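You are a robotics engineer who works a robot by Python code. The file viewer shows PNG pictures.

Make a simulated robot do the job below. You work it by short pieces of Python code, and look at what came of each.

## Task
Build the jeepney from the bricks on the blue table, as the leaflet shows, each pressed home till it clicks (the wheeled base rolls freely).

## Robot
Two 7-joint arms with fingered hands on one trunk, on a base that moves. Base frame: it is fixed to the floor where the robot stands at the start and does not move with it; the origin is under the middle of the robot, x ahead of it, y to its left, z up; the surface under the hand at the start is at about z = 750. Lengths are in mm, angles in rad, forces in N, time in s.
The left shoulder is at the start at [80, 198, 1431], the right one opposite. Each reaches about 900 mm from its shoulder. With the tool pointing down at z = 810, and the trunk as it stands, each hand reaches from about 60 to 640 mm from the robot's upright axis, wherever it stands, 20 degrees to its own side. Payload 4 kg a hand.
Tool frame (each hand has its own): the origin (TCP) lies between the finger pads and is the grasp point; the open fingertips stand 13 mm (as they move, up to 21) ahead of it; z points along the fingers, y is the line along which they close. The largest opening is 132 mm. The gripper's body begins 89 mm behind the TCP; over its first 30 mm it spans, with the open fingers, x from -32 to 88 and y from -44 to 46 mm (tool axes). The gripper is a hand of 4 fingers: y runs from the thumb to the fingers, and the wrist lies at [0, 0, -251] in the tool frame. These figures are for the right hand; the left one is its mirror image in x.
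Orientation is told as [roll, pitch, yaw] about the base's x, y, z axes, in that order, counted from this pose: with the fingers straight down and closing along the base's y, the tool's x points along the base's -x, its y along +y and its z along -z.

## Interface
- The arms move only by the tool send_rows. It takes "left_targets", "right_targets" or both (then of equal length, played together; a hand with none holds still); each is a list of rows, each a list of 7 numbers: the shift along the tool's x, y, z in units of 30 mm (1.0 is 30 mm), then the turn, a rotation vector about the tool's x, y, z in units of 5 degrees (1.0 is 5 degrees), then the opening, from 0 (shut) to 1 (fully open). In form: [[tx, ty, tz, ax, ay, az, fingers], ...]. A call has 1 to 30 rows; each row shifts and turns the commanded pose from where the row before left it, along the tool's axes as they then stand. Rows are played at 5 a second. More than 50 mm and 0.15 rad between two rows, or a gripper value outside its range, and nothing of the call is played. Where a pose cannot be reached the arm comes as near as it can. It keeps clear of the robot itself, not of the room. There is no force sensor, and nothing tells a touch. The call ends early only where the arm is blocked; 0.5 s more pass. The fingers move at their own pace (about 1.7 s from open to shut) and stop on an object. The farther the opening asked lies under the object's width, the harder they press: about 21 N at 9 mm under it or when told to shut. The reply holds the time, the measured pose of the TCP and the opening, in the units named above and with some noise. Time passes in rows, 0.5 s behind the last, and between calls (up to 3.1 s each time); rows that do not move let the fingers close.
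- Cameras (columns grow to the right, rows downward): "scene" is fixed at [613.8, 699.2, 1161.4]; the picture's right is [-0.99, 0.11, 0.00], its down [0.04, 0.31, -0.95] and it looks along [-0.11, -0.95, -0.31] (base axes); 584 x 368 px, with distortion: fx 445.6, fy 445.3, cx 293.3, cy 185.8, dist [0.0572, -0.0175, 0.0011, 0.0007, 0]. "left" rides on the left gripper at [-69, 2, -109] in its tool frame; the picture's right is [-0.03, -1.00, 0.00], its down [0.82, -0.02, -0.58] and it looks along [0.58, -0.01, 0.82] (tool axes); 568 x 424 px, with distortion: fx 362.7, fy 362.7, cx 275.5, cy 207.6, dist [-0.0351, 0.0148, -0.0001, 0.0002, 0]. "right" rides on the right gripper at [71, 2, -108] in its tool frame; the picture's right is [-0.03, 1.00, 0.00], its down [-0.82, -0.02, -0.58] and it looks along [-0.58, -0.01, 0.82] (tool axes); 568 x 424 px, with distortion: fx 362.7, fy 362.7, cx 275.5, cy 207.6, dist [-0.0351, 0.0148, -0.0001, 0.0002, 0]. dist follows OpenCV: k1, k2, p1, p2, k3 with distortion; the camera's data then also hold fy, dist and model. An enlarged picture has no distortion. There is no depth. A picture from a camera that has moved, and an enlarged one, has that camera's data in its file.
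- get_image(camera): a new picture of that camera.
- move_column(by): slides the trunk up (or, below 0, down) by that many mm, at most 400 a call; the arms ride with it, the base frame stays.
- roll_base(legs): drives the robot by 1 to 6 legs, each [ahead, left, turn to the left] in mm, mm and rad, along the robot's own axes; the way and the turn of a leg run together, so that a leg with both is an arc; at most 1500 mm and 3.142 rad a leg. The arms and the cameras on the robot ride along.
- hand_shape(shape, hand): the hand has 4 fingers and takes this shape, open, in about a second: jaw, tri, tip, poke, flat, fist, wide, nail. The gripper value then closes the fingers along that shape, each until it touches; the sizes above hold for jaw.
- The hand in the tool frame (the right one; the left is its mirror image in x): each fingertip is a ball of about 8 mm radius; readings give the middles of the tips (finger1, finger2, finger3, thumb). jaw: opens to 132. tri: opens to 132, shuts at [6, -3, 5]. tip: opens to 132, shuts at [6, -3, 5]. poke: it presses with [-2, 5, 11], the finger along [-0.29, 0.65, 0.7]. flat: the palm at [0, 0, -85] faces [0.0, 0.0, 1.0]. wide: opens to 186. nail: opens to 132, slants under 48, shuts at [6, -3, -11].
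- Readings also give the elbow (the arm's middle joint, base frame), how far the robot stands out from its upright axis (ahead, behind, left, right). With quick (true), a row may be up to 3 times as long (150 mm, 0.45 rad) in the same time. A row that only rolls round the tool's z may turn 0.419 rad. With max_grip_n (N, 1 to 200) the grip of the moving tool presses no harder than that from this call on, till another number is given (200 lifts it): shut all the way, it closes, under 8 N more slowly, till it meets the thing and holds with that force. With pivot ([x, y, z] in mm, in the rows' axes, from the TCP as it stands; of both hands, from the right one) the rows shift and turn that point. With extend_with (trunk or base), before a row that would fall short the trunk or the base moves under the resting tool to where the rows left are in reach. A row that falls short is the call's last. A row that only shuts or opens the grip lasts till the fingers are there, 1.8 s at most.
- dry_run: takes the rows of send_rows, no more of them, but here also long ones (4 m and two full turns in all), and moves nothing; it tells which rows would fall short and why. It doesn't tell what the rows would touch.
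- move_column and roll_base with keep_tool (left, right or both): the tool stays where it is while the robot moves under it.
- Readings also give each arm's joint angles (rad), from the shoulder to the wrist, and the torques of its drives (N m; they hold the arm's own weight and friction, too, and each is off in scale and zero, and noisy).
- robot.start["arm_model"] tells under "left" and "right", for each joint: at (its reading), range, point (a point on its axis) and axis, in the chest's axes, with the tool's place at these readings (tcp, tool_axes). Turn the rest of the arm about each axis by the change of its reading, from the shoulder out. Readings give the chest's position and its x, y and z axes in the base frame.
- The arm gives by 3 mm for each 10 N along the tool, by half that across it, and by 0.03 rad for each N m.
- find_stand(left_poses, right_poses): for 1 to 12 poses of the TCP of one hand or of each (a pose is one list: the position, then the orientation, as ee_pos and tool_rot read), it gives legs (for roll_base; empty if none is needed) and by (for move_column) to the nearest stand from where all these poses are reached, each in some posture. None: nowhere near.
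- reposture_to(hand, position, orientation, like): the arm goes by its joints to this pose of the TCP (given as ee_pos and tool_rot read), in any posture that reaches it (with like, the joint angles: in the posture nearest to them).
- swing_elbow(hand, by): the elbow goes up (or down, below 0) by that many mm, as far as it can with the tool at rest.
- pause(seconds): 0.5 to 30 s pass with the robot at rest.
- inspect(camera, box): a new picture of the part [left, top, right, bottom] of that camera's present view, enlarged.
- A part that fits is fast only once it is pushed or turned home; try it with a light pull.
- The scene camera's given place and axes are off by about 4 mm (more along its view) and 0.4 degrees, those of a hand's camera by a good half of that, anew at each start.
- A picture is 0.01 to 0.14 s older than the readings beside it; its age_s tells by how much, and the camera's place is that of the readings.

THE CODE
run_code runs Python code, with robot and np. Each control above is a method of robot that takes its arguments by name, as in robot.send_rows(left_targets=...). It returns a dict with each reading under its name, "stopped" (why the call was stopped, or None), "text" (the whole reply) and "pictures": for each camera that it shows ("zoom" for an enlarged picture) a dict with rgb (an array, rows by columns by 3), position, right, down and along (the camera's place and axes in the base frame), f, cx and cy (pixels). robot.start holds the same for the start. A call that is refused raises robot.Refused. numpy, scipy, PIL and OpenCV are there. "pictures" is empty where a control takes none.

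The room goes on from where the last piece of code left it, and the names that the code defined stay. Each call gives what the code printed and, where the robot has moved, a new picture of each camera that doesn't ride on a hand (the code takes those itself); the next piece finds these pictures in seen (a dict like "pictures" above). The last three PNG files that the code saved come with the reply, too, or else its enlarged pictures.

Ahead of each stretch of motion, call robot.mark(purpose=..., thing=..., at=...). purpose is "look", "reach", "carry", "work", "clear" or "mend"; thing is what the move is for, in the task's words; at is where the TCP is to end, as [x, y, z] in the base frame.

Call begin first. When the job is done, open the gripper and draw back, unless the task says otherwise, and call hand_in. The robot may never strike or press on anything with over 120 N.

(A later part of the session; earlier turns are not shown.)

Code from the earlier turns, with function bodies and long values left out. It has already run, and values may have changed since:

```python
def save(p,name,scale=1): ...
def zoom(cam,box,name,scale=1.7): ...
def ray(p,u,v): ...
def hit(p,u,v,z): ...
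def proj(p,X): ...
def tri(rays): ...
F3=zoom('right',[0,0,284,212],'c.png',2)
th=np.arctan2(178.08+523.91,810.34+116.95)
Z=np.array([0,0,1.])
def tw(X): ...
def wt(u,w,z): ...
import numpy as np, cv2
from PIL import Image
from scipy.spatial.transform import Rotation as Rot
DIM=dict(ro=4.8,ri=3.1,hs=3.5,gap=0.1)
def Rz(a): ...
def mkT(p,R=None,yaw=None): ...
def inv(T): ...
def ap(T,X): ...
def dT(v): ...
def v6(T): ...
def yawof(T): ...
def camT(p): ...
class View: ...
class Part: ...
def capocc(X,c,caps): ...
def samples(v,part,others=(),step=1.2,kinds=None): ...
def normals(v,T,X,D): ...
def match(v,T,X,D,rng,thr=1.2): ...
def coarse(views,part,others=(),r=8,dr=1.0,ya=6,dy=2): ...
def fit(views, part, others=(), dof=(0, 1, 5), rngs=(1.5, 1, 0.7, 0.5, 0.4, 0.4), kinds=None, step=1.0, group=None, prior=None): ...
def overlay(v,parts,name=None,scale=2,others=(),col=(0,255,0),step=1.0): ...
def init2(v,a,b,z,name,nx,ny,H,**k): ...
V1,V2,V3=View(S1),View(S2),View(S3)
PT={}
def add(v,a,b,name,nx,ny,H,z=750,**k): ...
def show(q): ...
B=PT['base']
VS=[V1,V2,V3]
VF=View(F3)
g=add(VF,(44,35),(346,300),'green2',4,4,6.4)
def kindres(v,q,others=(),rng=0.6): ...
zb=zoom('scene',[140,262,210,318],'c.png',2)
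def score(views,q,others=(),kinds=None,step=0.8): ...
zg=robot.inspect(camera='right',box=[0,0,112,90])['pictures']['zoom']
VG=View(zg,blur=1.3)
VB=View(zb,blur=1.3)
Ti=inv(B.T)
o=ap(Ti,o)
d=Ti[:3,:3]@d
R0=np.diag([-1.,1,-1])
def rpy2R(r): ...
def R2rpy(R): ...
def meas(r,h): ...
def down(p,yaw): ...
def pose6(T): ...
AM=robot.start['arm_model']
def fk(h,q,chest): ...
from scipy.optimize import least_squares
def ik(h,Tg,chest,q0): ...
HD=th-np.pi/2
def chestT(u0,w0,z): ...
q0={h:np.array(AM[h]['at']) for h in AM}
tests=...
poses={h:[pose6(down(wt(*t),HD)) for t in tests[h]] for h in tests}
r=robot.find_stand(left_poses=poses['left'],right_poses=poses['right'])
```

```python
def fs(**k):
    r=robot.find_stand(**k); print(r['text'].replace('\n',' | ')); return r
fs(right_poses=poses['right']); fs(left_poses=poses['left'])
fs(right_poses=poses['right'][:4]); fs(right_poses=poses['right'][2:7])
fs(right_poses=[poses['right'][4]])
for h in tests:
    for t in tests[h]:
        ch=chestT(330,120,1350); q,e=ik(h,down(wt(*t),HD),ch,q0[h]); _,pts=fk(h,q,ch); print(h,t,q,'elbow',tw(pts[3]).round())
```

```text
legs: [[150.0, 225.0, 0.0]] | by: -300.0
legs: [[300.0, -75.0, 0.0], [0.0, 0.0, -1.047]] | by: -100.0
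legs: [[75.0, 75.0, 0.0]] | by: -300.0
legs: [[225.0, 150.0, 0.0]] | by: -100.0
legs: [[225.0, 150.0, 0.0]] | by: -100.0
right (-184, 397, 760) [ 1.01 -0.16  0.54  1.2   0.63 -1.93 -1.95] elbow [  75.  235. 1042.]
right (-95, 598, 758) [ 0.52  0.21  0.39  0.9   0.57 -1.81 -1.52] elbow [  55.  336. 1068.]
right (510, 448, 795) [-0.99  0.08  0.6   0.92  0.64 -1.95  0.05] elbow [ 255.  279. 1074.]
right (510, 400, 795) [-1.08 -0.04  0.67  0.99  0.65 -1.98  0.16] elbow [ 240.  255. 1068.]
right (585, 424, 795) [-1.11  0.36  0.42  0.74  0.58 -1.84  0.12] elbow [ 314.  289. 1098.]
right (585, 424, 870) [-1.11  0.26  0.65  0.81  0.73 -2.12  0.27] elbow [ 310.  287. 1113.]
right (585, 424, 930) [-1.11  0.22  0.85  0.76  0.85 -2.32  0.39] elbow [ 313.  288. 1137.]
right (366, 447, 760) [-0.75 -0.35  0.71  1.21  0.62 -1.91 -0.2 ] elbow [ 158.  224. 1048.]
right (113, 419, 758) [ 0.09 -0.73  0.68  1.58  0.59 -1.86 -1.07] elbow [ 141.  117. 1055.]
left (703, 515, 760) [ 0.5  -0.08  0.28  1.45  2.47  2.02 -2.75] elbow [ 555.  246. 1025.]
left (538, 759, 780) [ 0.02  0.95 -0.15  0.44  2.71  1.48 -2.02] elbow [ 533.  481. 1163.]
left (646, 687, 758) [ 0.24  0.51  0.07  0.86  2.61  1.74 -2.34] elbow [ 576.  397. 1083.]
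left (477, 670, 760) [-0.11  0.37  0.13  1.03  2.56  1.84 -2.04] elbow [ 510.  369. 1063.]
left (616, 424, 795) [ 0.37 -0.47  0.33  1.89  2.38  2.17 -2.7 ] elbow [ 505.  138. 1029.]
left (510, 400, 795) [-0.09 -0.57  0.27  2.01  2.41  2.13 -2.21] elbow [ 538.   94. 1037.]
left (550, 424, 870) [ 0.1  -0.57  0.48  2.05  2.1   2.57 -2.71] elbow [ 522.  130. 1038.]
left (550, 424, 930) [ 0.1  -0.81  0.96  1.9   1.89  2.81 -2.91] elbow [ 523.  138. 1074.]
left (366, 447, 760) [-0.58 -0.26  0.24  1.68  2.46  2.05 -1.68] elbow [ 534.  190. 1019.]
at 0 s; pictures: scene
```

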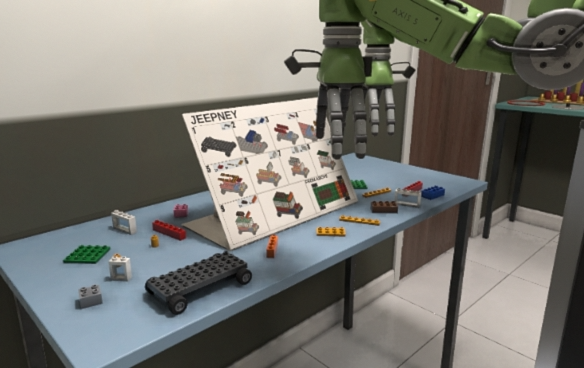

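```python
LAST=[robot.start]
tgt=wt(330,120,0)[:2]-np.array([-0.9,2.2]); a=HD+0.001
Vm=np.array([[np.sin(a)/a,-(1-np.cos(a))/a],[(1-np.cos(a))/a,np.sin(a)/a]]); al=np.linalg.solve(Vm,tgt)
print(al,a)
robot.mark(purpose='reach',thing='blue 2x4 brick',at=[float(x) for x in wt(-17,420,969)])
r=robot.roll_base(legs=[[float(al[0]),float(al[1]),float(a)]]); LAST.append(r); print(r['text'])
print(tw(np.r_[r['robot x, y, heading'][:2],0]),tw(r['left_ee_pos']),tw(r['right_ee_pos']))
print(r['pictures'].keys())
save(robot.get_image(camera='right')['pictures']['right'],'r.png',2)
save(robot.get_image(camera='left')['pictures']['left'],'l.png',2)
```

```text
[265.58 249.1 ] -0.9218086760078738
clock: 4.0
left_ee_pos: [601.3, -272.9, 1002.2]
left_tool_rot: [-0.001, 0.001, -0.919]
left_gripper_width: 131.9
left_shape: jaw
left_fingertips: [[-18.0, 74.3, 4.8], [17.7, 74.1, 5.0], [18.5, -73.7, 5.5], [-18.2, -74.1, 4.5]]
left_joint angles: [-0.517, 0.093, 0.564, 1.388, 1.906, 2.798, -2.29]
left_joint torques: [-0.1, 12.17, 10.82, 5.32, -0.05, 0.13, -0.17]
left_elbow: [559.6, 13.4, 1150.2]
right_ee_pos: [241.7, -345.6, 968.5]
right_tool_rot: [0.001, 0.002, -0.921]
right_gripper_width: 132.1
right_shape: jaw
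right_fingertips: [[17.5, 74.4, 5.3], [-18.0, 73.7, 4.9], [-17.8, -74.4, 5.3], [17.4, -74.4, 4.7]]
right_joint angles: [0.597, -0.689, 0.929, 1.703, 1.009, -2.532, -1.157]
right_joint torques: [0.77, 3.56, 9.98, 7.85, -0.14, 0.03, -0.02]
right_elbow: [225.0, -49.6, 1141.6]
trunk travel left (down, up): [-836.0, 4.0]
robot x, y, heading: [337.2, 104.5, -0.919]
stands out: [555.0, 275.0, 290.0, 430.0]
chest position: [336.6, 101.1, 1427.4]
chest axes: [[0.605, -0.7962, -0.0022], [0.7962, 0.605, 0.0004], [0.001, -0.0019, 1.0]]
[331.92 120.21   0.  ] [ 314.7   580.52 1002.2 ] [-15.89 421.43 968.5 ]
dict_keys([])
at 4 s; pictures: scene, r.png, l.png
```

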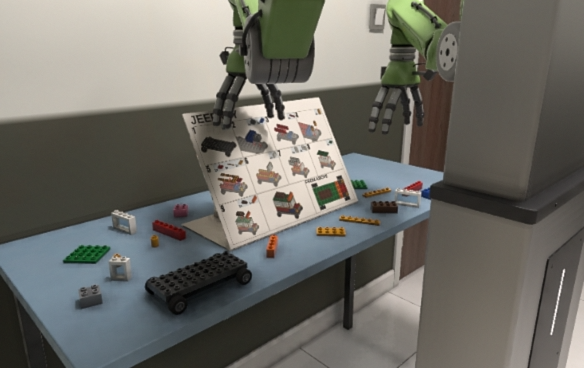

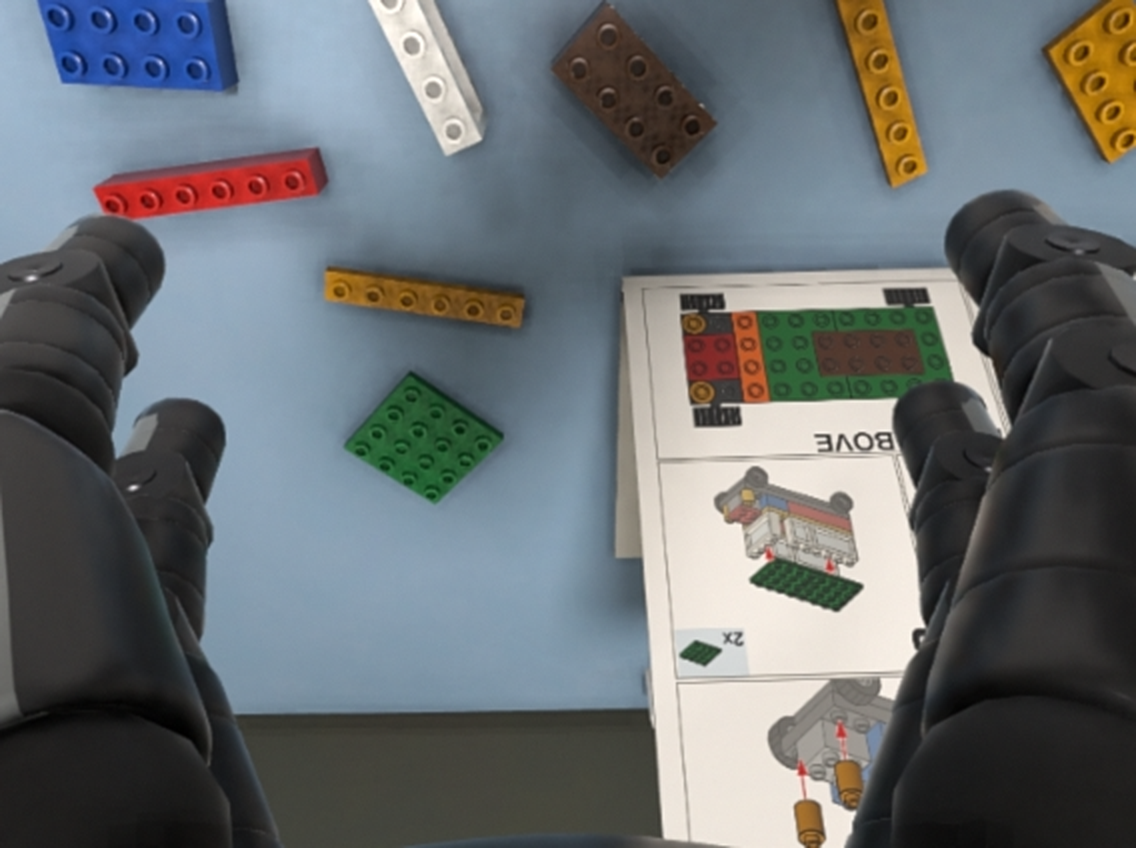

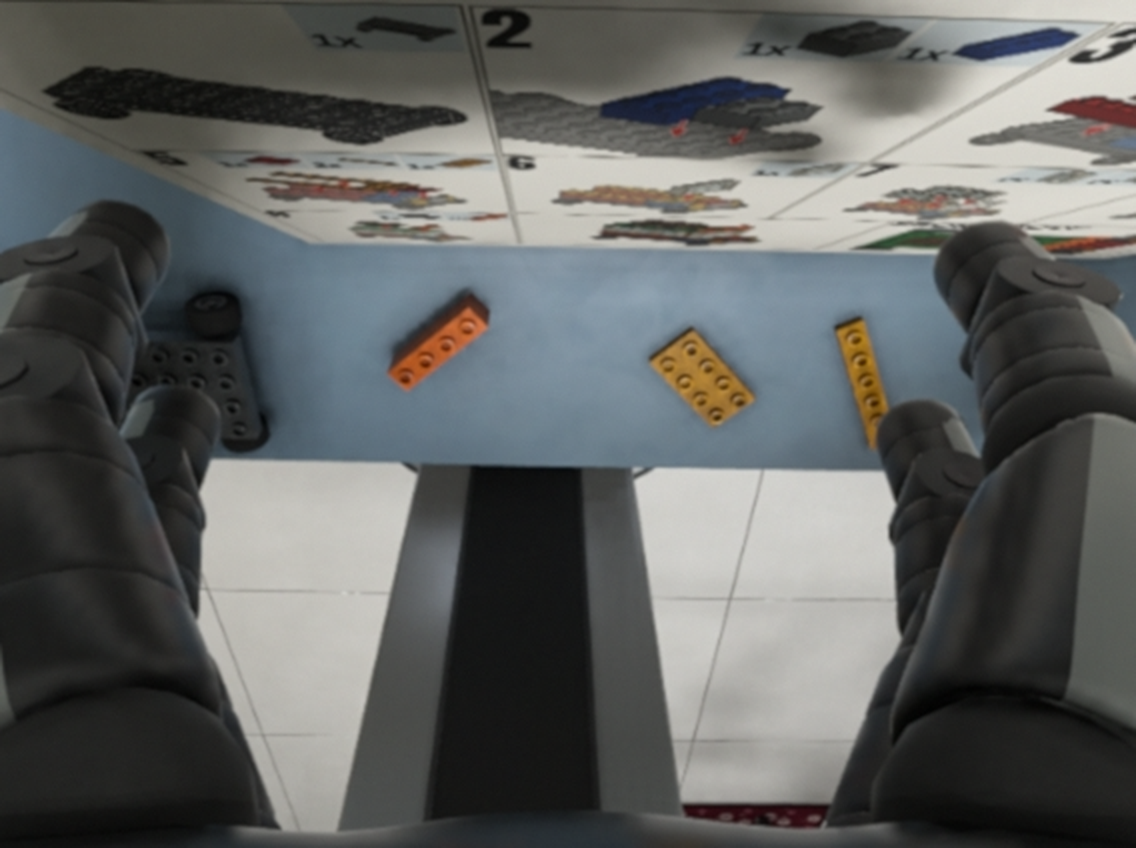

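```python
DEL={'left':np.eye(4),'right':np.eye(4),'scene':np.eye(4)}
SHOT=[0]
def mkview(p,cam,blur=1.2):
    v=View(p,blur=blur); v.cam=cam; v.Tg=v.T.copy(); v.T=v.Tg@DEL[cam]; v.shot=(cam,SHOT[0]) if cam!='scene' else ('scene',0)
    v.caps=fingercaps(); return v
def fingercaps():
    r=LAST[-1]; caps=[]
    for h in('left','right'):
        T=meas(r,h)
        for t in r[h+'_fingertips']:
            t=np.array(t,float); b=np.array([np.sign(t[0])*18 if abs(t[0])>1 else 0,np.sign(t[1])*max(30,0),-85.])
            m=t+np.array([0,0,-25.]); k=np.array([(t[0]+b[0])/2,np.sign(t[1])*max(abs(t[1])*0.8+18,30),-50])
            caps+= [(ap(T,t),ap(T,m),9.5),(ap(T,m),ap(T,k),12),(ap(T,k),ap(T,b),13)]
    return caps
def full(cam): return mkview(robot.get_image(camera=cam)['pictures'][cam],cam,0.8)
def corners(q,m=0):
    a,b=q.half(); return ap(q.T,[[x*(a+m),y*(b+m),z] for x in(1,-1) for y in(1,-1) for z in(-m,q.H+4+m)])
def snap(cam,things,m=4,fv=None):
    fv=fv or full(cam)
    X=np.vstack([corners(q,m) if isinstance(q,Part) else np.atleast_2d(q) for q in things]); uv=fv.proj(X)
    lo=np.clip(uv.min(0),0,[fv.w,fv.h]);hi=np.clip(uv.max(0),0,[fv.w,fv.h])
    c=(lo+hi)/2; s=np.maximum((hi-lo)/2,[fv.w/14,fv.h/14]); c=np.clip(c,s,np.array([fv.w,fv.h])-s)
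    box=[int(max(0,c[0]-s[0])),int(max(0,c[1]-s[1])),int(min(fv.w,c[0]+s[0])),int(min(fv.h,c[1]+s[1]))]
    return mkview(robot.inspect(camera=cam,box=box)['pictures']['zoom'],cam)
SHOT[0]=1
z=zoom('right',[270,300,380,382],'a.png',1.5)
CAL=[]
def clone(q,T=None): 
    return Part(q.name,q.nx,q.ny,q.H,(q.T if T is None else T).copy(),q.rnd,q.bottom)
def solo(v,q,r=8,dof=(0,1,2,5),others=()):
    c=clone(q); ot=[o for o in others if o.name!=q.name]
    coarse([v],c,ot,r=r,dr=1.0,ya=0 if q.rnd else 2,dy=2); coarse([v],c,ot,r=1.5,dr=0.3,ya=0 if q.rnd else 1,dy=1)
    s=fit([v],c,ot,dof=[d for d in dof if not(q.rnd and d==5)],rngs=(0.8,0.6,0.4,0.4)); return c,s
ims=[]
for cam,names in(('right',['blue','red2','win4b','brown','y16a','y16b','green2','yp24']),('left',['orange','yp24','y16a'])):
    fv=full(cam)
    for n in names:
        v=snap(cam,[PT[n]],m=12,fv=fv); c,s=solo(v,PT[n],r=12,dof=(0,1,5),others=PT.values()); print(cam,show(c),s['inl'],s['rms'],'| was',show(PT[n])[8:]); CAL.append((v,c)); ims.append(overlay(v,[c],scale=0.7))
def sheet(ims,name,nc=4):
    h=max(i.shape[0] for i in ims);w=max(i.shape[1] for i in ims); nr=(len(ims)+nc-1)//nc; S=np.zeros((nr*h,min(nc,len(ims))*w,3),np.uint8)
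    for k,i in enumerate(ims): S[k//nc*h:k//nc*h+i.shape[0],k%nc*w:k%nc*w+i.shape[1]]=i
    Image.fromarray(S).save(name)
sheet(ims,'b.png')
```

```text
right blue    u -175.5 w 390.7 z 750.0  yaw(vs u) 175.3 0.72 0.54 | was u -183.7 w 397.3 z 750.0  yaw(vs u) 175.7
right red2    u -163.7 w 448.4 z 750.0  yaw(vs u) -174.4 0.71 0.47 | was u -172.2 w 455.2 z 750.0  yaw(vs u) -173.9
right win4b   u -60.5 w 399.0 z 750.0  yaw(vs u) 111.5 0.64 0.62 | was u -68.5 w 405.6 z 750.0  yaw(vs u) 111.3
right brown   u 18.9 w 415.5 z 750.0  yaw(vs u) 135.6 0.64 0.58 | was u 10.9 w 422.5 z 750.0  yaw(vs u) 135.7
right y16a    u 120.8 w 412.4 z 750.0  yaw(vs u) 117.8 0.6 0.56 | was u 113.7 w 419.3 z 750.0  yaw(vs u) 117.6
right y16b    u -78.2 w 508.0 z 750.0  yaw(vs u) 169.5 0.73 0.55 | was u -87.0 w 515.5 z 750.0  yaw(vs u) 169.7
right green2  u -90.1 w 595.9 z 750.1  yaw(vs u) -42.8 0.83 0.43 | was u -94.9 w 598.6 z 750.1  yaw(vs u) -42.9
right yp24    u 219.5 w 415.2 z 750.0  yaw(vs u) 134.0 0.71 0.47 | was u 212.6 w 422.4 z 750.0  yaw(vs u) 133.5
left orange  u 374.8 w 447.9 z 750.0  yaw(vs u) 41.8 0.57 0.66 | was u 365.9 w 446.8 z 750.0  yaw(vs u) 41.6
left yp24    u 223.3 w 424.0 z 750.0  yaw(vs u) 133.9 0.58 0.65 | was u 212.6 w 422.4 z 750.0  yaw(vs u) 133.5
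left y16a    u 125.1 w 421.0 z 750.0  yaw(vs u) 117.8 0.59 0.55 | was u 113.7 w 419.3 z 750.0  yaw(vs u) 117.6
at 4 s; pictures: a.png, b.png
```

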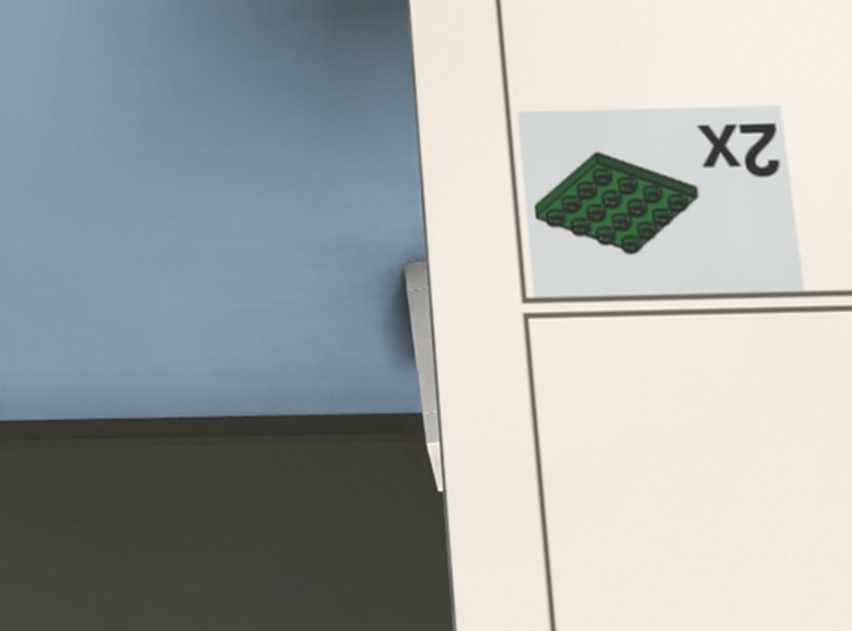

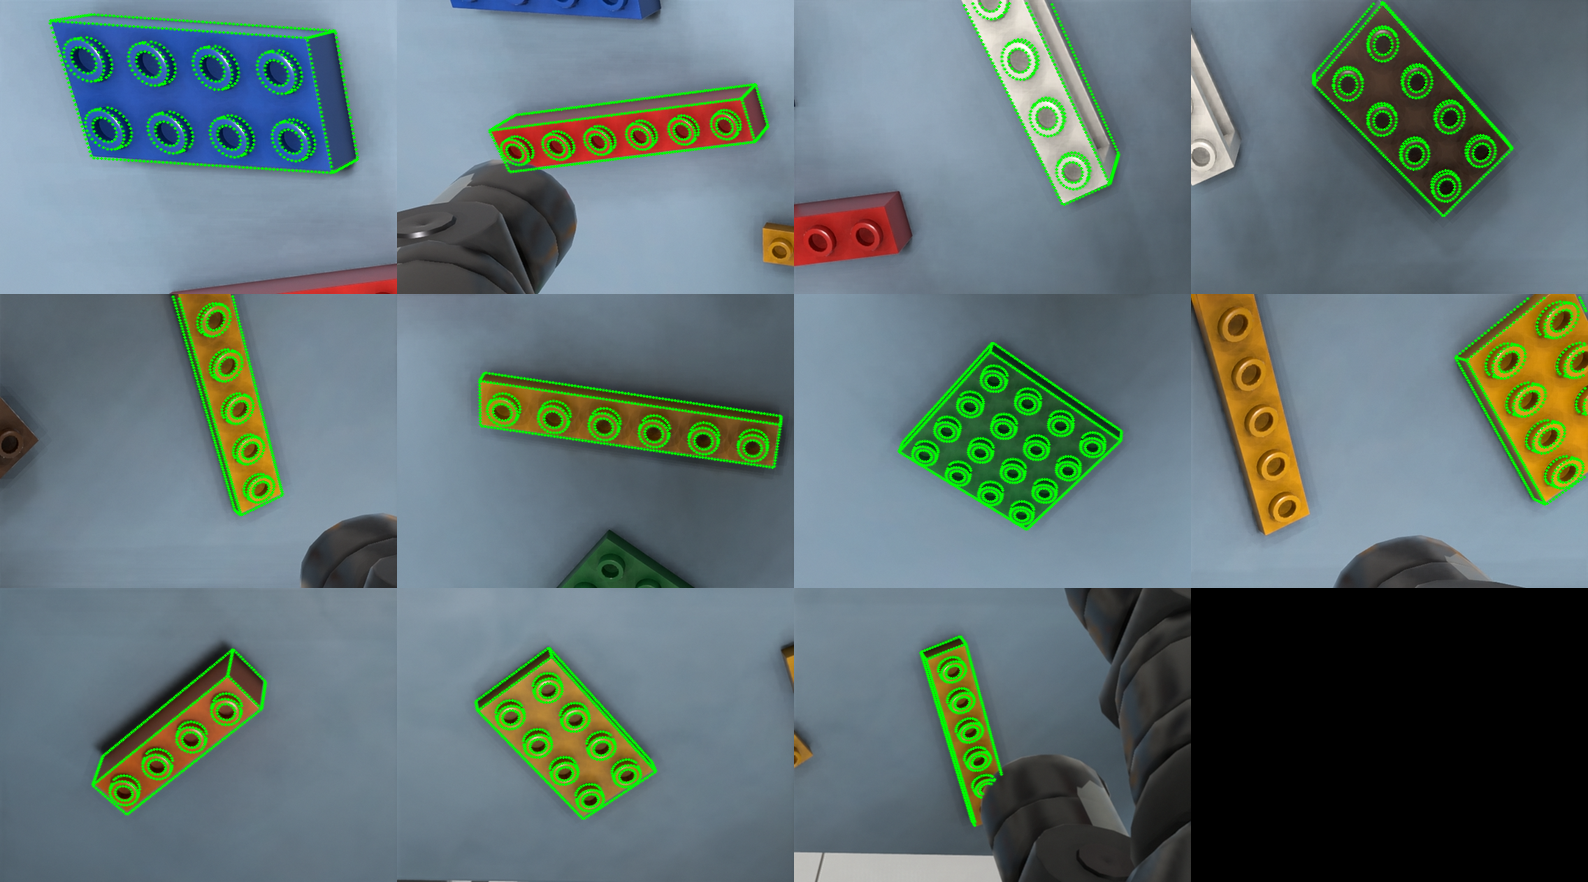

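```python
def par2T(s): return mkT(s[:3],Rot.from_rotvec([s[4],s[5],0]).as_matrix()@Rz(s[3])@R0)
def T2par(T,near):
    R=T[:3,:3]@R0; z=R[:,2]; ax=np.cross(Z,z); n=np.linalg.norm(ax); tv=ax/n*np.arctan2(n,z[2]) if n>1e-9 else np.zeros(3)
    Q=Rot.from_rotvec(tv).as_matrix().T@R; y=np.arctan2(Q[1,0],Q[0,0]); y+=2*np.pi*np.round((near-y)/(2*np.pi))
    return np.r_[T[:3,3],y,tv[0],tv[1]]
CMD={h:T2par(meas(LAST[-1],h),HD) for h in('left','right')}; GR={'left':1.0,'right':1.0}
for h in CMD: CMD[h][4:]=0; CMD[h][3]=-0.92
def WP(u,w,z,psi): return np.r_[wt(u,w,z),HD+np.radians(psi),0,0]
def showp(s): return 'u %.1f w %.1f z %.1f psi %.1f tilt %.2f %.2f'%(*tw(s[:3]),np.degrees(s[3]-HD),np.degrees(s[4]),np.degrees(s[5]))
def path(s0,wps,v=42.,w=0.135,rad=35,ramp=2.0,g0=1.0):
    # wps: list of par or (par,dict(v=,g=,r=)); returns list of (par,grip)
    Ws=[np.array(s0,float)];O=[dict()]
    for x in wps:
        if isinstance(x,tuple): Ws.append(np.array(x[0],float));O.append(x[1])
        else: Ws.append(np.array(x,float));O.append({})
    G=[g0]
    for o in O[1:]: G.append(o.get('g',G[-1]))
    Ws=[np.r_[a,g] for a,g in zip(Ws,G)]; pts=[Ws[0]];vs=[O[1].get('v',v)]
    def seg(b,vv):
        a=pts[-1]
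        for t in np.linspace(0,1,21)[1:]: pts.append(a+(b-a)*t); vs.append(vv)
    for k in range(1,len(Ws)):
        vv=O[k].get('v',v)
        if k==len(Ws)-1 or O[k].get('r',rad)==0: seg(Ws[k],vv); continue
        r=O[k].get('r',rad); la=np.linalg.norm(Ws[k][:3]-Ws[k-1][:3])+1e-9; lb=np.linalg.norm(Ws[k+1][:3]-Ws[k][:3])+1e-9
        A=Ws[k]+(Ws[k-1]-Ws[k])*min(r/la,0.5 if k>1 else 0.7); Bp=Ws[k]+(Ws[k+1]-Ws[k])*min(r/lb,0.5); seg(A,vv); v2=O[k+1].get('v',v)
        for t in np.linspace(0,1,21)[1:]: pts.append((1-t)**2*A+2*t*(1-t)*Ws[k]+t*t*Bp); vs.append(vv+(v2-vv)*t)
    pts=np.array(pts);vs=np.array(vs); d=np.diff(pts,axis=0)
    c=np.maximum.reduce([np.linalg.norm(d[:,:3],axis=1)/vs[1:],np.linalg.norm(d[:,3:6],axis=1)/w,np.abs(d[:,6])/0.13])+1e-9
    s=np.r_[0,np.cumsum(c)]; S=s[-1]; rp=min(ramp,max(S,0.5)); N=int(np.ceil(S+rp-1e-6))
    t=np.linspace(0,N,40*N+1); vel=np.minimum(1,np.minimum(t,N-t)/rp+0.05); u=np.r_[0,np.cumsum((vel[1:]+vel[:-1])/2)]; u=u/u[-1]*S
    si=u[40::40]; out=np.stack([np.interp(si,s,pts[:,k]) for k in range(7)],1); out[-1]=pts[-1]
    return out
def torows(s0,tr):
    rows=[];T=par2T(s0)
    for x in tr:
        N=par2T(x[:6]); D=inv(T)@N; rows.append([float(y) for y in np.r_[D[:3,3]/30,np.degrees(Rot.from_matrix(D[:3,:3]).as_rotvec())/5,np.clip(x[6],0,1)]]); T=N
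    return rows
LEAF=dict(u0=20.,u1=439.,wb=503.,wt=655.,zt=1017.)
def handsph(h,x):
    T=par2T(x[:6]); m=1 if h=='right' else -1; y=x[6]*66+8; S=[]
    for sx in(18,-18):
        for sy in(1,-1):
            S+=[([sx,sy*y,5],8.5),([sx,sy*y,-20],10),([sx,sy*max(0.6*y+26,y*.9),-50],12),([sx,sy*32,-80],13)]
    S+=[([sx,sy,-105],24) for sx in(14,-14) for sy in(24,-24)]+[([0,0,z],42) for z in(-140,-175)]+[([0,0,z],52) for z in(-215,-251,-290)]+[([m*76,0,-116],20),([m*55,0,-135],14)]
    return ap(T,[s[0] for s in S]),np.array([s[1] for s in S],float)
def dleaf(X):
    X=np.array([tw(x) for x in X]); a=np.array([LEAF['wb'],750.]);b=np.array([LEAF['wt'],LEAF['zt']]); e=b-a
    t=np.clip(((X[:,1:]-a)@e)/(e@e),0,1); d=np.linalg.norm(X[:,1:]-a-t[:,None]*e,axis=1); du=np.maximum(0,np.maximum(LEAF['u0']-X[:,0],X[:,0]-LEAF['u1']))
    return np.hypot(d,du)-2
def clear(h,tr,other=None):
    dl=[];do=[]
    o='left' if h=='right' else 'right'
    for k,x in enumerate(tr):
        X,r=handsph(h,x); dl.append((dleaf(X)-r).min())
        xo=other[k] if other is not None else np.r_[CMD[o],GR[o]]; Xo,ro=handsph(o,xo)
        do.append((np.linalg.norm(X[:,None]-Xo[None],axis=2)-r[:,None]-ro[None]).min())
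    return round(min(dl),1),round(min(do),1)
def plan(left=None,right=None,**k):
    tr={h:path(CMD[h],w,g0=GR[h],**k) for h,w in(('left',left),('right',right)) if w is not None}
    n=max(len(t) for t in tr.values())
    for h in tr:
        t=tr[h]
        if len(t)<n: tr[h]=np.vstack([t,np.tile(t[-1],(n-len(t),1))])
    return tr
def check(tr):
    for h in tr:
        o='left' if h=='right' else 'right'; print(h,len(tr[h]),'rows; clearance leaflet/other hand',clear(h,tr[h],tr.get(o)))
    print(robot.dry_run(**{h+'_targets':torows(CMD[h],tr[h][:30]) for h in tr})['text'])
def note(r):
    LAST.append(r); SHOT[0]+=1
def play(tr,minclear=4,**kw):
    for h in tr:
        o='left' if h=='right' else 'right'; c=clear(h,tr[h],tr.get(o)); assert min(c)>minclear,(h,c)
    n=len(next(iter(tr.values())))
    for a in range(0,n,30):
        r=robot.send_rows(**{h+'_targets':torows(CMD[h],tr[h][a:a+30]) for h in tr},**kw); note(r)
        for h in tr: x=tr[h][a:a+30][-1]; CMD[h]=x[:6].copy(); GR[h]=float(x[6])
        if r['stopped']: print('STOPPED',r['stopped']); print(r['text']); raise RuntimeError('stopped')
    for h in tr: state(h)
    return r
def state(h):
    r=LAST[-1]; m=T2par(meas(r,h),CMD[h][3]); e=m-CMD[h]
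    print('t %.1f'%r['clock'],h,showp(m),'| err',np.r_[tw(e[:3]),np.degrees(e[3:])],'open',r[h+'_gripper_width'],'q7 %.2f'%r[h+'_joint angles'][6],'chest %.0f'%r['chest position'][2])
def mark(p,thing,s): robot.mark(purpose=p,thing=thing,at=[float(x) for x in s[:3]])
tr=plan(left=[WP(420,530,1000,15),WP(711,512,960,74.5)],right=[WP(-176,391,968,0)])
check(tr)
mark('reach','blue 2x4 brick and grey 2x2 brick',tr['right'][-1])
r=play(tr)
save(robot.get_image(camera='right')['pictures']['right'],'r.png',2)
save(robot.get_image(camera='left')['pictures']['left'],'l.png',2)
```

```text
left 13 rows; clearance leaflet/other hand (np.float64(31.2), np.float64(219.1))
right 13 rows; clearance leaflet/other hand (np.float64(152.4), np.float64(219.1))
every row is in reach
left fingertips at the last pose, as now bent (base frame): [[864.0, 98.0, 957.0], [830.0, 84.0, 957.0], [885.0, -53.0, 957.0], [918.0, -40.0, 957.0]]
right fingertips at the last pose, as now bent (base frame): [[144.0, -358.0, 963.0], [166.0, -386.0, 963.0], [48.0, -476.0, 963.0], [26.0, -447.0, 963.0]]
t 7.6 left u 710.8 w 510.3 z 961.7 psi 74.5 tilt -0.09 -0.10 | err [-0.2  -1.75  1.7   0.03 -0.09 -0.1 ] open 131.9 q7 -1.92 chest 1431
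t 7.6 right u -175.2 w 390.4 z 967.9 psi 0.1 tilt 0.16 -0.02 | err [ 0.85 -0.58 -0.1   0.1   0.16 -0.02] open 132.1 q7 -1.58 chest 1431
at 8 s; pictures: scene, r.png, l.png
```

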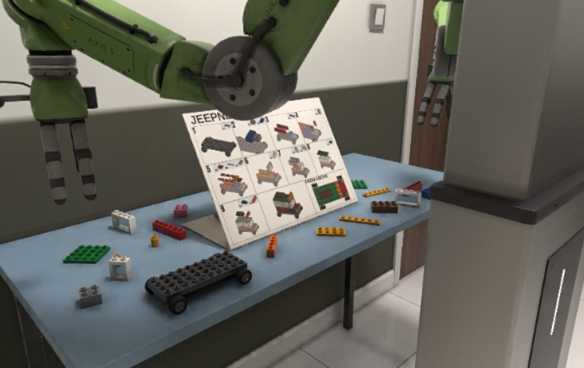

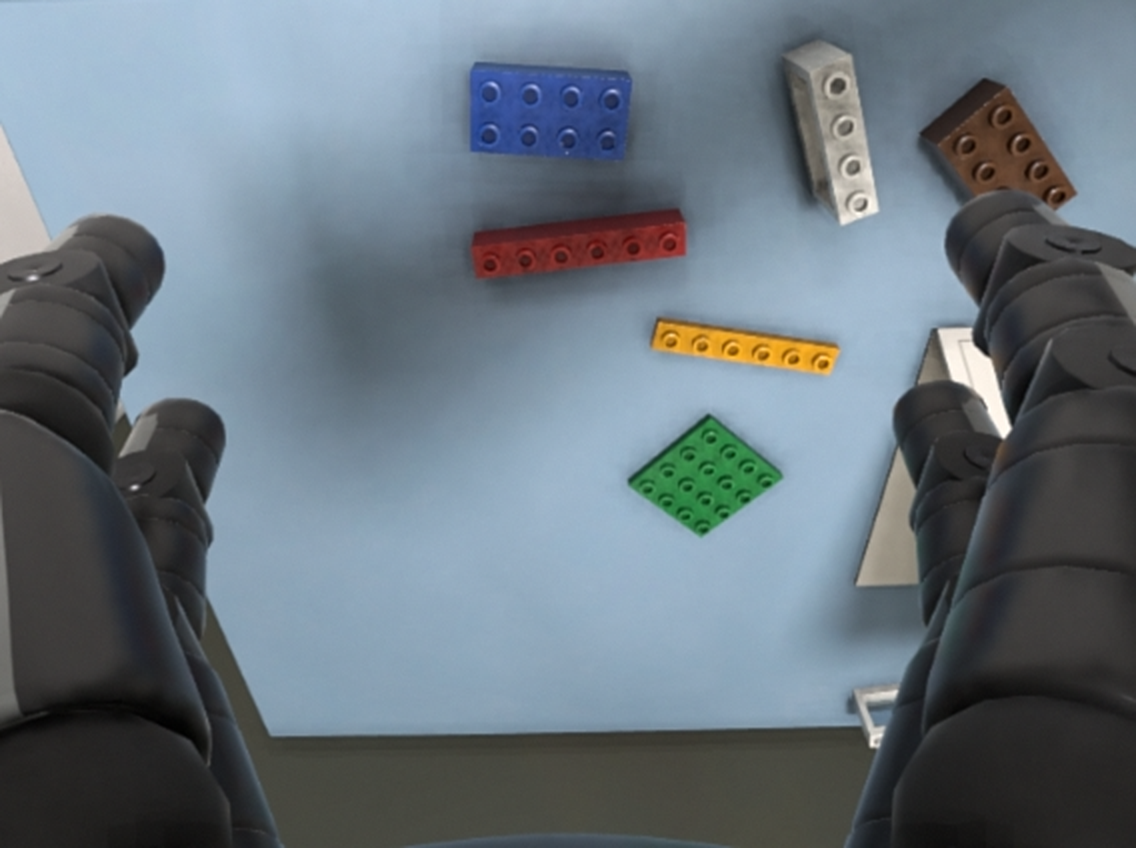

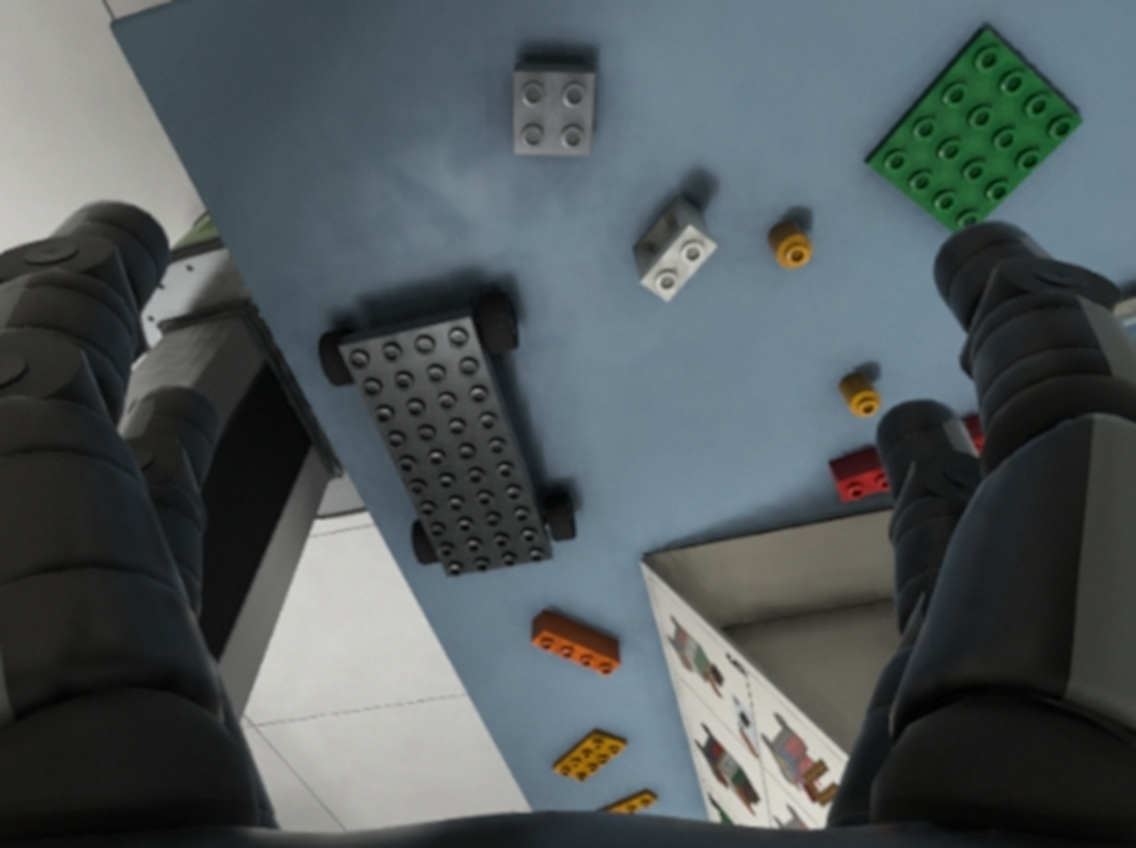

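```python
def collect(cam,names,r=12,m=12,dof=(0,1,5),name=None):
    fv=full(cam); ims=[]
    for n in names:
        v=snap(cam,[PT[n]],m=m,fv=fv); c,s=solo(v,PT[n],r=r,dof=dof,others=PT.values()); print(cam,show(c),s['inl'],s['rms'],'| was',show(PT[n])[8:]); CAL.append((v,c)); ims.append(overlay(v,[c],scale=0.6))
    return ims
ims=collect('right',['blue','red2','win4b','brown','y16b','green2'])+collect('left',['gray','win2a','round1','round2','green1','base','orange'])
sheet(ims,'b.png',5)
ims=collect('scene',['gray','win2a','round2','green1','base','orange','win4a','red1','pink','yp24','y16a','brown','win4b','y16b'],r=3,m=5)
sheet(ims,'c.png',5)
```

```text
right blue    u -176.4 w 389.5 z 750.0  yaw(vs u) 175.2 0.59 0.79 | was u -183.7 w 397.3 z 750.0  yaw(vs u) 175.7
right red2    u -164.7 w 447.2 z 750.0  yaw(vs u) -174.5 0.75 0.59 | was u -172.2 w 455.2 z 750.0  yaw(vs u) -173.9
right win4b   u -61.8 w 397.8 z 750.0  yaw(vs u) 112.0 0.72 0.49 | was u -68.5 w 405.6 z 750.0  yaw(vs u) 111.3
right brown   u 17.5 w 414.2 z 750.0  yaw(vs u) 135.8 0.56 0.54 | was u 10.9 w 422.5 z 750.0  yaw(vs u) 135.7
right y16b    u -79.3 w 506.9 z 750.0  yaw(vs u) 169.5 0.58 0.55 | was u -87.0 w 515.5 z 750.0  yaw(vs u) 169.7
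right green2  u -91.2 w 594.9 z 750.1  yaw(vs u) -42.7 0.84 0.45 | was u -94.9 w 598.6 z 750.1  yaw(vs u) -42.9
left gray    u 715.8 w 512.0 z 750.0  yaw(vs u) 74.9 0.41 0.84 | was u 703.4 w 514.6 z 750.0  yaw(vs u) 74.5
left win2a   u 647.8 w 548.6 z 750.0  yaw(vs u) 129.9 0.4 0.72 | was u 636.5 w 552.2 z 750.0  yaw(vs u) 129.6
left round1  u 632.2 w 601.1 z 750.0  yaw(vs u) -37.1 0.56 0.88 | was u 621.1 w 604.8 z 750.0  yaw(vs u) -37.1
left round2  u 541.1 w 631.5 z 750.0  yaw(vs u) -37.1 0.38 1.05 | was u 528.0 w 636.3 z 750.0  yaw(vs u) -37.1
left green1  u 657.6 w 681.7 z 750.0  yaw(vs u) 42.9 0.67 0.55 | was u 645.8 w 687.4 z 750.0  yaw(vs u) 43.1
left base    u 564.0 w 422.9 z 773.2  yaw(vs u) -0.5 0.61 0.58 | was u 552.3 w 424.1 z 773.2  yaw(vs u) -0.6
left orange  u 380.3 w 444.2 z 750.0  yaw(vs u) 42.1 0.47 0.69 | was u 365.9 w 446.8 z 750.0  yaw(vs u) 41.6
scene gray    u 703.3 w 514.3 z 750.0  yaw(vs u) 74.5 0.69 0.58 | was u 703.4 w 514.6 z 750.0  yaw(vs u) 74.5
scene win2a   u 636.4 w 551.7 z 750.0  yaw(vs u) 129.5 0.72 0.55 | was u 636.5 w 552.2 z 750.0  yaw(vs u) 129.6
scene round2  u 528.0 w 636.7 z 750.0  yaw(vs u) -37.1 0.53 0.59 | was u 528.0 w 636.3 z 750.0  yaw(vs u) -37.1
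scene green1  u 645.7 w 687.2 z 750.0  yaw(vs u) 43.1 0.72 0.51 | was u 645.8 w 687.4 z 750.0  yaw(vs u) 43.1
scene base    u 552.4 w 423.7 z 773.2  yaw(vs u) -0.5 0.71 0.53 | was u 552.3 w 424.1 z 773.2  yaw(vs u) -0.6
scene orange  u 366.0 w 446.5 z 750.0  yaw(vs u) 41.8 0.77 0.47 | was u 365.9 w 446.8 z 750.0  yaw(vs u) 41.6
scene win4a   u 538.6 w 758.3 z 750.0  yaw(vs u) 101.8 0.83 0.49 | was u 538.5 w 758.9 z 750.0  yaw(vs u) 101.7
scene red1    u 477.3 w 670.0 z 750.0  yaw(vs u) 99.1 0.76 0.48 | was u 477.4 w 670.1 z 750.0  yaw(vs u) 99.0
scene pink    u 396.1 w 757.0 z 750.0  yaw(vs u) 52.9 0.78 0.48 | was u 396.3 w 756.8 z 750.0  yaw(vs u) 52.9
scene yp24    u 212.6 w 422.3 z 750.0  yaw(vs u) 133.7 0.73 0.5 | was u 212.6 w 422.4 z 750.0  yaw(vs u) 133.5
scene y16a    u 113.7 w 419.0 z 750.0  yaw(vs u) 117.6 0.8 0.58 | was u 113.7 w 419.3 z 750.0  yaw(vs u) 117.6
scene brown   u 10.9 w 422.3 z 750.0  yaw(vs u) 135.8 0.66 0.55 | was u 10.9 w 422.5 z 750.0  yaw(vs u) 135.7
scene win4b   u -68.2 w 405.3 z 750.0  yaw(vs u) 111.2 0.83 0.41 | was u -68.5 w 405.6 z 750.0  yaw(vs u) 111.3
scene y16b    u -86.6 w 515.0 z 750.0  yaw(vs u) 169.5 0.82 0.52 | was u -87.0 w 515.5 z 750.0  yaw(vs u) 169.7
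at 8 s; pictures: b.png, c.png
```

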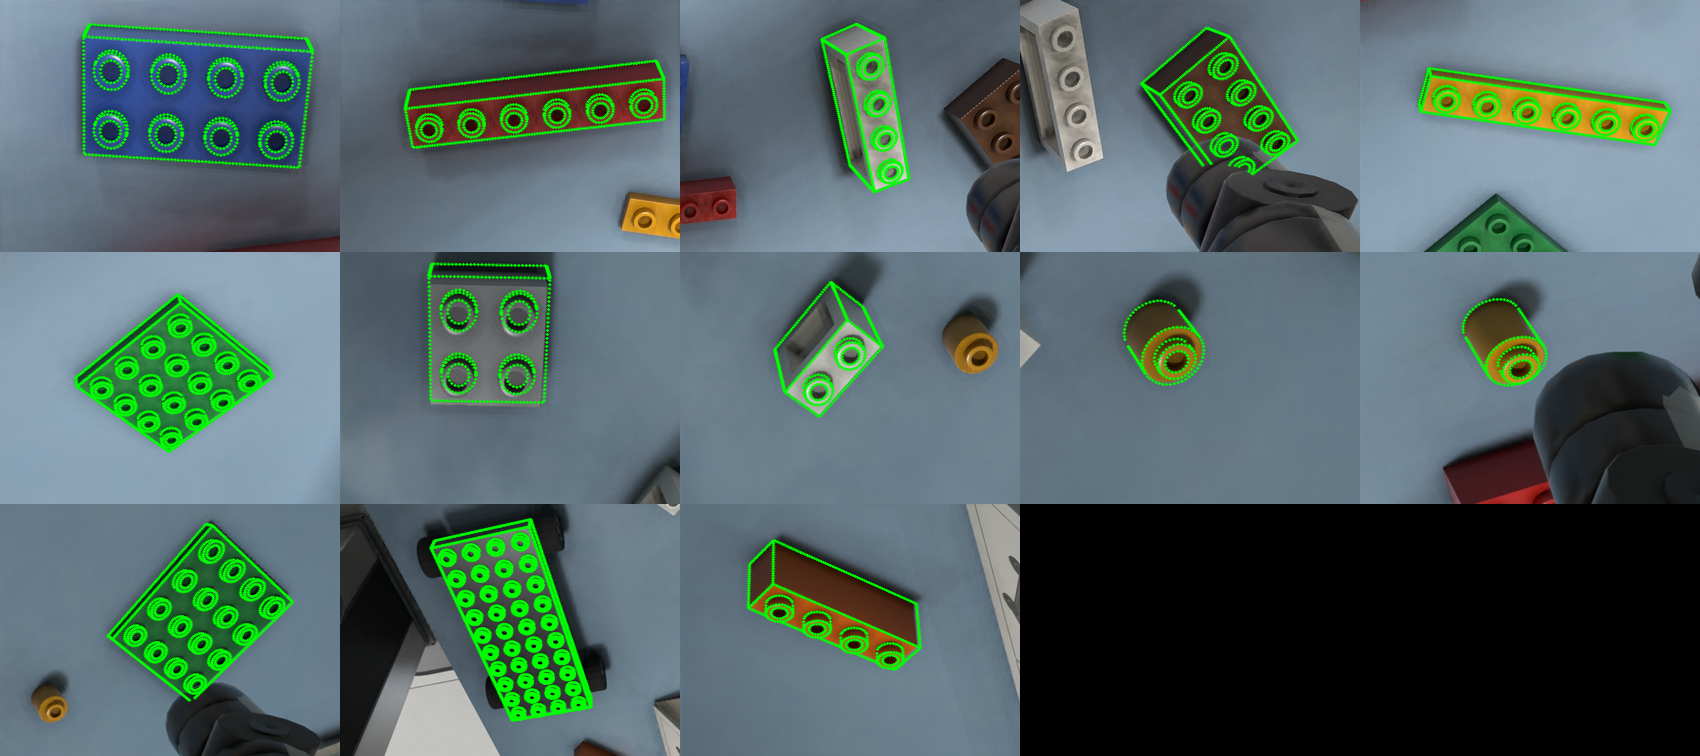

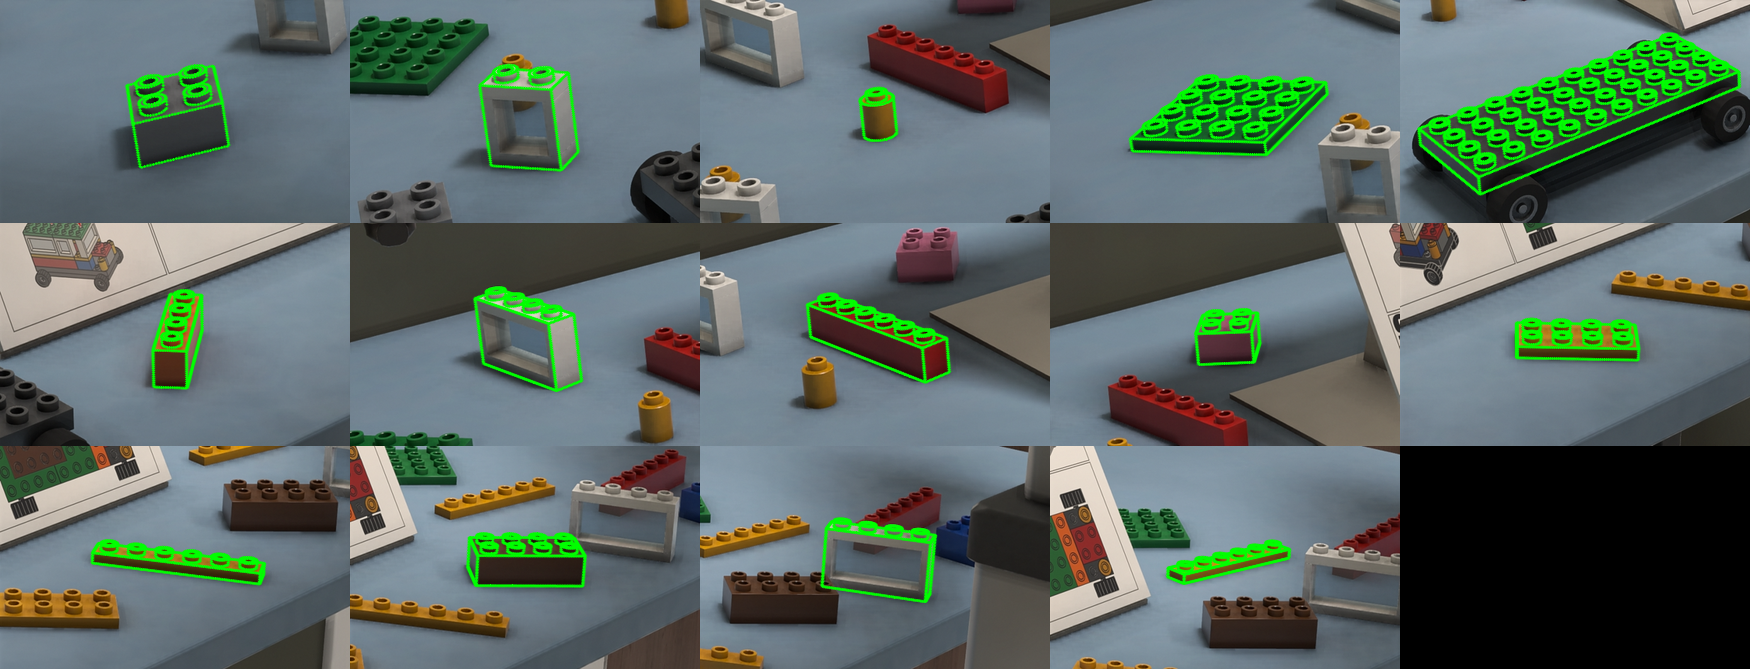

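```python
def linobs(v,c,others=(),rg=0.5):
    X,D,K=samples(v,c,[o for o in others if o.name!=c.name],1.0); k=v.f/np.linalg.norm(c.T[:3,3]-v.T[:3,3]); s=max(rg*k,1.5)
    t,n,w=match(v,c.T,X,D,s); res=lambda T:((v.proj(ap(T,X))-t)*n).sum(1); r=res(c.T); w=w/(1+(r/(0.5*s))**2)
    J=np.stack([(res(c.T@dT(np.eye(6)[d]*1e-4))-r)/1e-4 for d in range(6)],1); sig=2.5*max(1,k/6)
    A=J.T@(J*w[:,None])/sig**2; b=-J.T@(w*r)/sig**2
    e,Vv=np.linalg.eigh(A); e=np.maximum(e,1e-6); Lh=(Vv*np.sqrt(e)).T; y=(Vv.T@b)/np.sqrt(e)
    return dict(cam=v.cam,shot=v.shot,Tg=v.Tg,rel=inv(v.T)@c.T,L=Lh,y=y,name=c.name)
def l6(T): return np.r_[T[:3,3],Rot.from_matrix(T[:3,:3]).as_rotvec()]
ZT=[750.]; SN={}
def BA(OBS,verbose=True,extra=None):
    names=sorted({o['name'] for o in OBS}); shots=sorted({o['shot'] for o in OBS if o['cam']!='scene'}); cams=['left','right','scene']
    T0={n:INIT[n].copy() for n in names}; ni={n:20+3*i for i,n in enumerate(names)}; b0=20+3*len(names); si={s:b0+6*i for i,s in enumerate(shots)}; N=b0+6*len(shots)
    sg=np.r_[[2.5]*3,[.0045]*3,[2.5]*3,[.0045]*3,[4,4,8],[.007]*3,1.5,3,[50,50,1.]*len(names),([.45]*3+[.0011]*3)*len(shots)]
    def partT(x,n):
        T=T0[n]@mkT([x[ni[n]],x[ni[n]+1],0],yaw=x[ni[n]+2]); T[2,3]=750+x[18]+((23.2+x[19]) if n.startswith('base') else 0); return T
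    def camTT(x,o):
        c=cams.index(o['cam']); T=o['Tg']
        if o['cam']!='scene': T=T@mkT([0,0,130.])@dT(x[si[o['shot']]:si[o['shot']]+6])@mkT([0,0,-130.])
        return T@dT(x[6*c:6*c+6])
    def ro(x,o): return o['L']@l6(inv(o['rel'])@inv(camTT(x,o))@partT(x,o['name']))-o['y']
    x=np.zeros(N)
    for it in range(6):
        A=np.diag(1/sg**2); b=-x/sg**2; chi=[]
        for o in OBS:
            c=cams.index(o['cam']); idx=list(range(6*c,6*c+6))+[18,19]+list(range(ni[o['name']],ni[o['name']]+3))+(list(range(si[o['shot']],si[o['shot']]+6)) if o['cam']!='scene' else [])
            r=ro(x,o); J=[]
            for i in idx: y=x.copy(); y[i]+=1e-5; J.append((ro(y,o)-r)/1e-5)
            J=np.array(J).T; n=np.linalg.norm(r); chi.append(n); w=1/(1+(n/4)**2) if it>1 else 1
            A[np.ix_(idx,idx)]+=w*J.T@J; b[idx]-=w*J.T@r
        if extra: extra(x,A,b)
        x=x+np.linalg.solve(A,b)
    sd=np.sqrt(np.diag(np.linalg.inv(A)))
    for i,c in enumerate(cams):
        DEL[c]=dT(x[6*i:6*i+6])
        if verbose: print(c,v6(DEL[c]),'sd',np.r_[sd[6*i:6*i+3],np.degrees(sd[6*i+3:6*i+6])])
    ZT[0]=750+x[18]; print('table z %.2f +- %.2f, base dz %.2f'%(ZT[0],sd[18],23.2+x[19]),'chi',np.round(np.percentile(chi,[50,90,100]),1),[(o['name'],o['shot']) for o,c in zip(OBS,chi) if c>6])
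    for s in shots: SN[s]=x[si[s]:si[s]+6]
    return {n:partT(x,n) for n in names}
INIT={n:q.T.copy() for n,q in PT.items()}
def mkobs(v,c):
    fit([v],c,[o for o in PT.values() if o.name!=c.name],dof=(0,1,2) if c.rnd else (0,1,2,5),rngs=(0.6,0.4)); return linobs(v,c,PT.values())
OBS=[mkobs(v,c) for v,c in CAL]
res=BA(OBS)
for n in res: PT[n].T=res[n]
# redo the single-view fits from the better start
NEW=[]
for v,c in CAL:
    v.T=v.Tg@DEL[v.cam]; c2,s=solo(v,PT[c.name],r=3,others=PT.values()); NEW.append((v,c2))
CAL=NEW; OBS=[mkobs(v,c) for v,c in CAL]; res=BA(OBS)
for n in res: PT[n].T=res[n]
for q in PT.values(): print(show(q))
print({s:np.r_[x[:3],np.degrees(x[3:])] for s,x in SN.items()})
```

```text
left [ 0.77  2.05 -1.19 -0.14  0.09  0.16] sd [0.93 0.9  1.02 0.06 0.09 0.1 ]
right [-0.29  3.17  1.25  0.1  -0.05  0.21] sd [0.76 1.19 1.16 0.05 0.08 0.1 ]
scene [-5.95  1.24 -8.37 -0.11  0.13 -0.04] sd [1.42 1.14 0.72 0.02 0.1  0.04]
table z 749.01 +- 1.11, base dz 22.67 chi [ 2.1  4.2 31.8] [('gray', ('scene', 0)), ('base', ('scene', 0))]
left [ 0.5   1.93 -1.2  -0.15  0.13  0.18] sd [0.94 0.91 1.02 0.07 0.09 0.1 ]
right [-0.54  3.28  1.21  0.12 -0.04  0.22] sd [0.76 1.19 1.17 0.05 0.08 0.1 ]
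scene [-6.28  1.2  -8.6  -0.11  0.15 -0.04] sd [1.43 1.14 0.73 0.02 0.1  0.04]
table z 748.99 +- 1.11, base dz 22.69 chi [ 2.2  5.3 28.4] [('gray', ('left', 2)), ('gray', ('scene', 0)), ('base', ('scene', 0))]
base    u 560.1 w 422.6 z 771.7  yaw(vs u) -0.6
gray    u 713.3 w 512.9 z 749.0  yaw(vs u) 74.7
green1  u 654.1 w 684.4 z 749.0  yaw(vs u) 42.9
win2a   u 644.7 w 549.8 z 749.0  yaw(vs u) 129.6
win4a   u 546.8 w 755.1 z 749.0  yaw(vs u) 101.7
red1    u 485.6 w 666.9 z 749.0  yaw(vs u) 99.1
pink    u 404.4 w 753.1 z 749.0  yaw(vs u) 52.8
round1  u 628.7 w 602.8 z 749.0  yaw(vs u) -37.5
round2  u 536.1 w 633.5 z 749.0  yaw(vs u) -36.5
orange  u 373.9 w 443.7 z 749.0  yaw(vs u) 41.7
yp24    u 220.4 w 419.0 z 749.0  yaw(vs u) 133.8
y16a    u 121.0 w 415.8 z 749.0  yaw(vs u) 117.7
y16b    u -79.3 w 511.1 z 749.0  yaw(vs u) 169.3
brown   u 18.5 w 418.6 z 749.0  yaw(vs u) 135.5
win4b   u -61.3 w 401.7 z 749.0  yaw(vs u) 111.6
red2    u -165.0 w 450.9 z 749.0  yaw(vs u) -174.7
blue    u -176.6 w 392.7 z 749.0  yaw(vs u) 175.1
green2  u -91.6 w 599.3 z 749.0  yaw(vs u) -43.0
{('left', 1): array([ 0.12,  0.45, -0.54, -0.02, -0.02, -0.03]), ('left', 2): array([-0.1 , -0.39,  0.51,  0.02,  0.03,  0.04]), ('right', 1): array([-0.2 , -0.32, -0.13, -0.06, -0.01,  0.  ]), ('right', 2): array([0.18, 0.42, 0.17, 0.07, 0.01, 0.01])}
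at 8 s; pictures: none, as the robot has not moved
```

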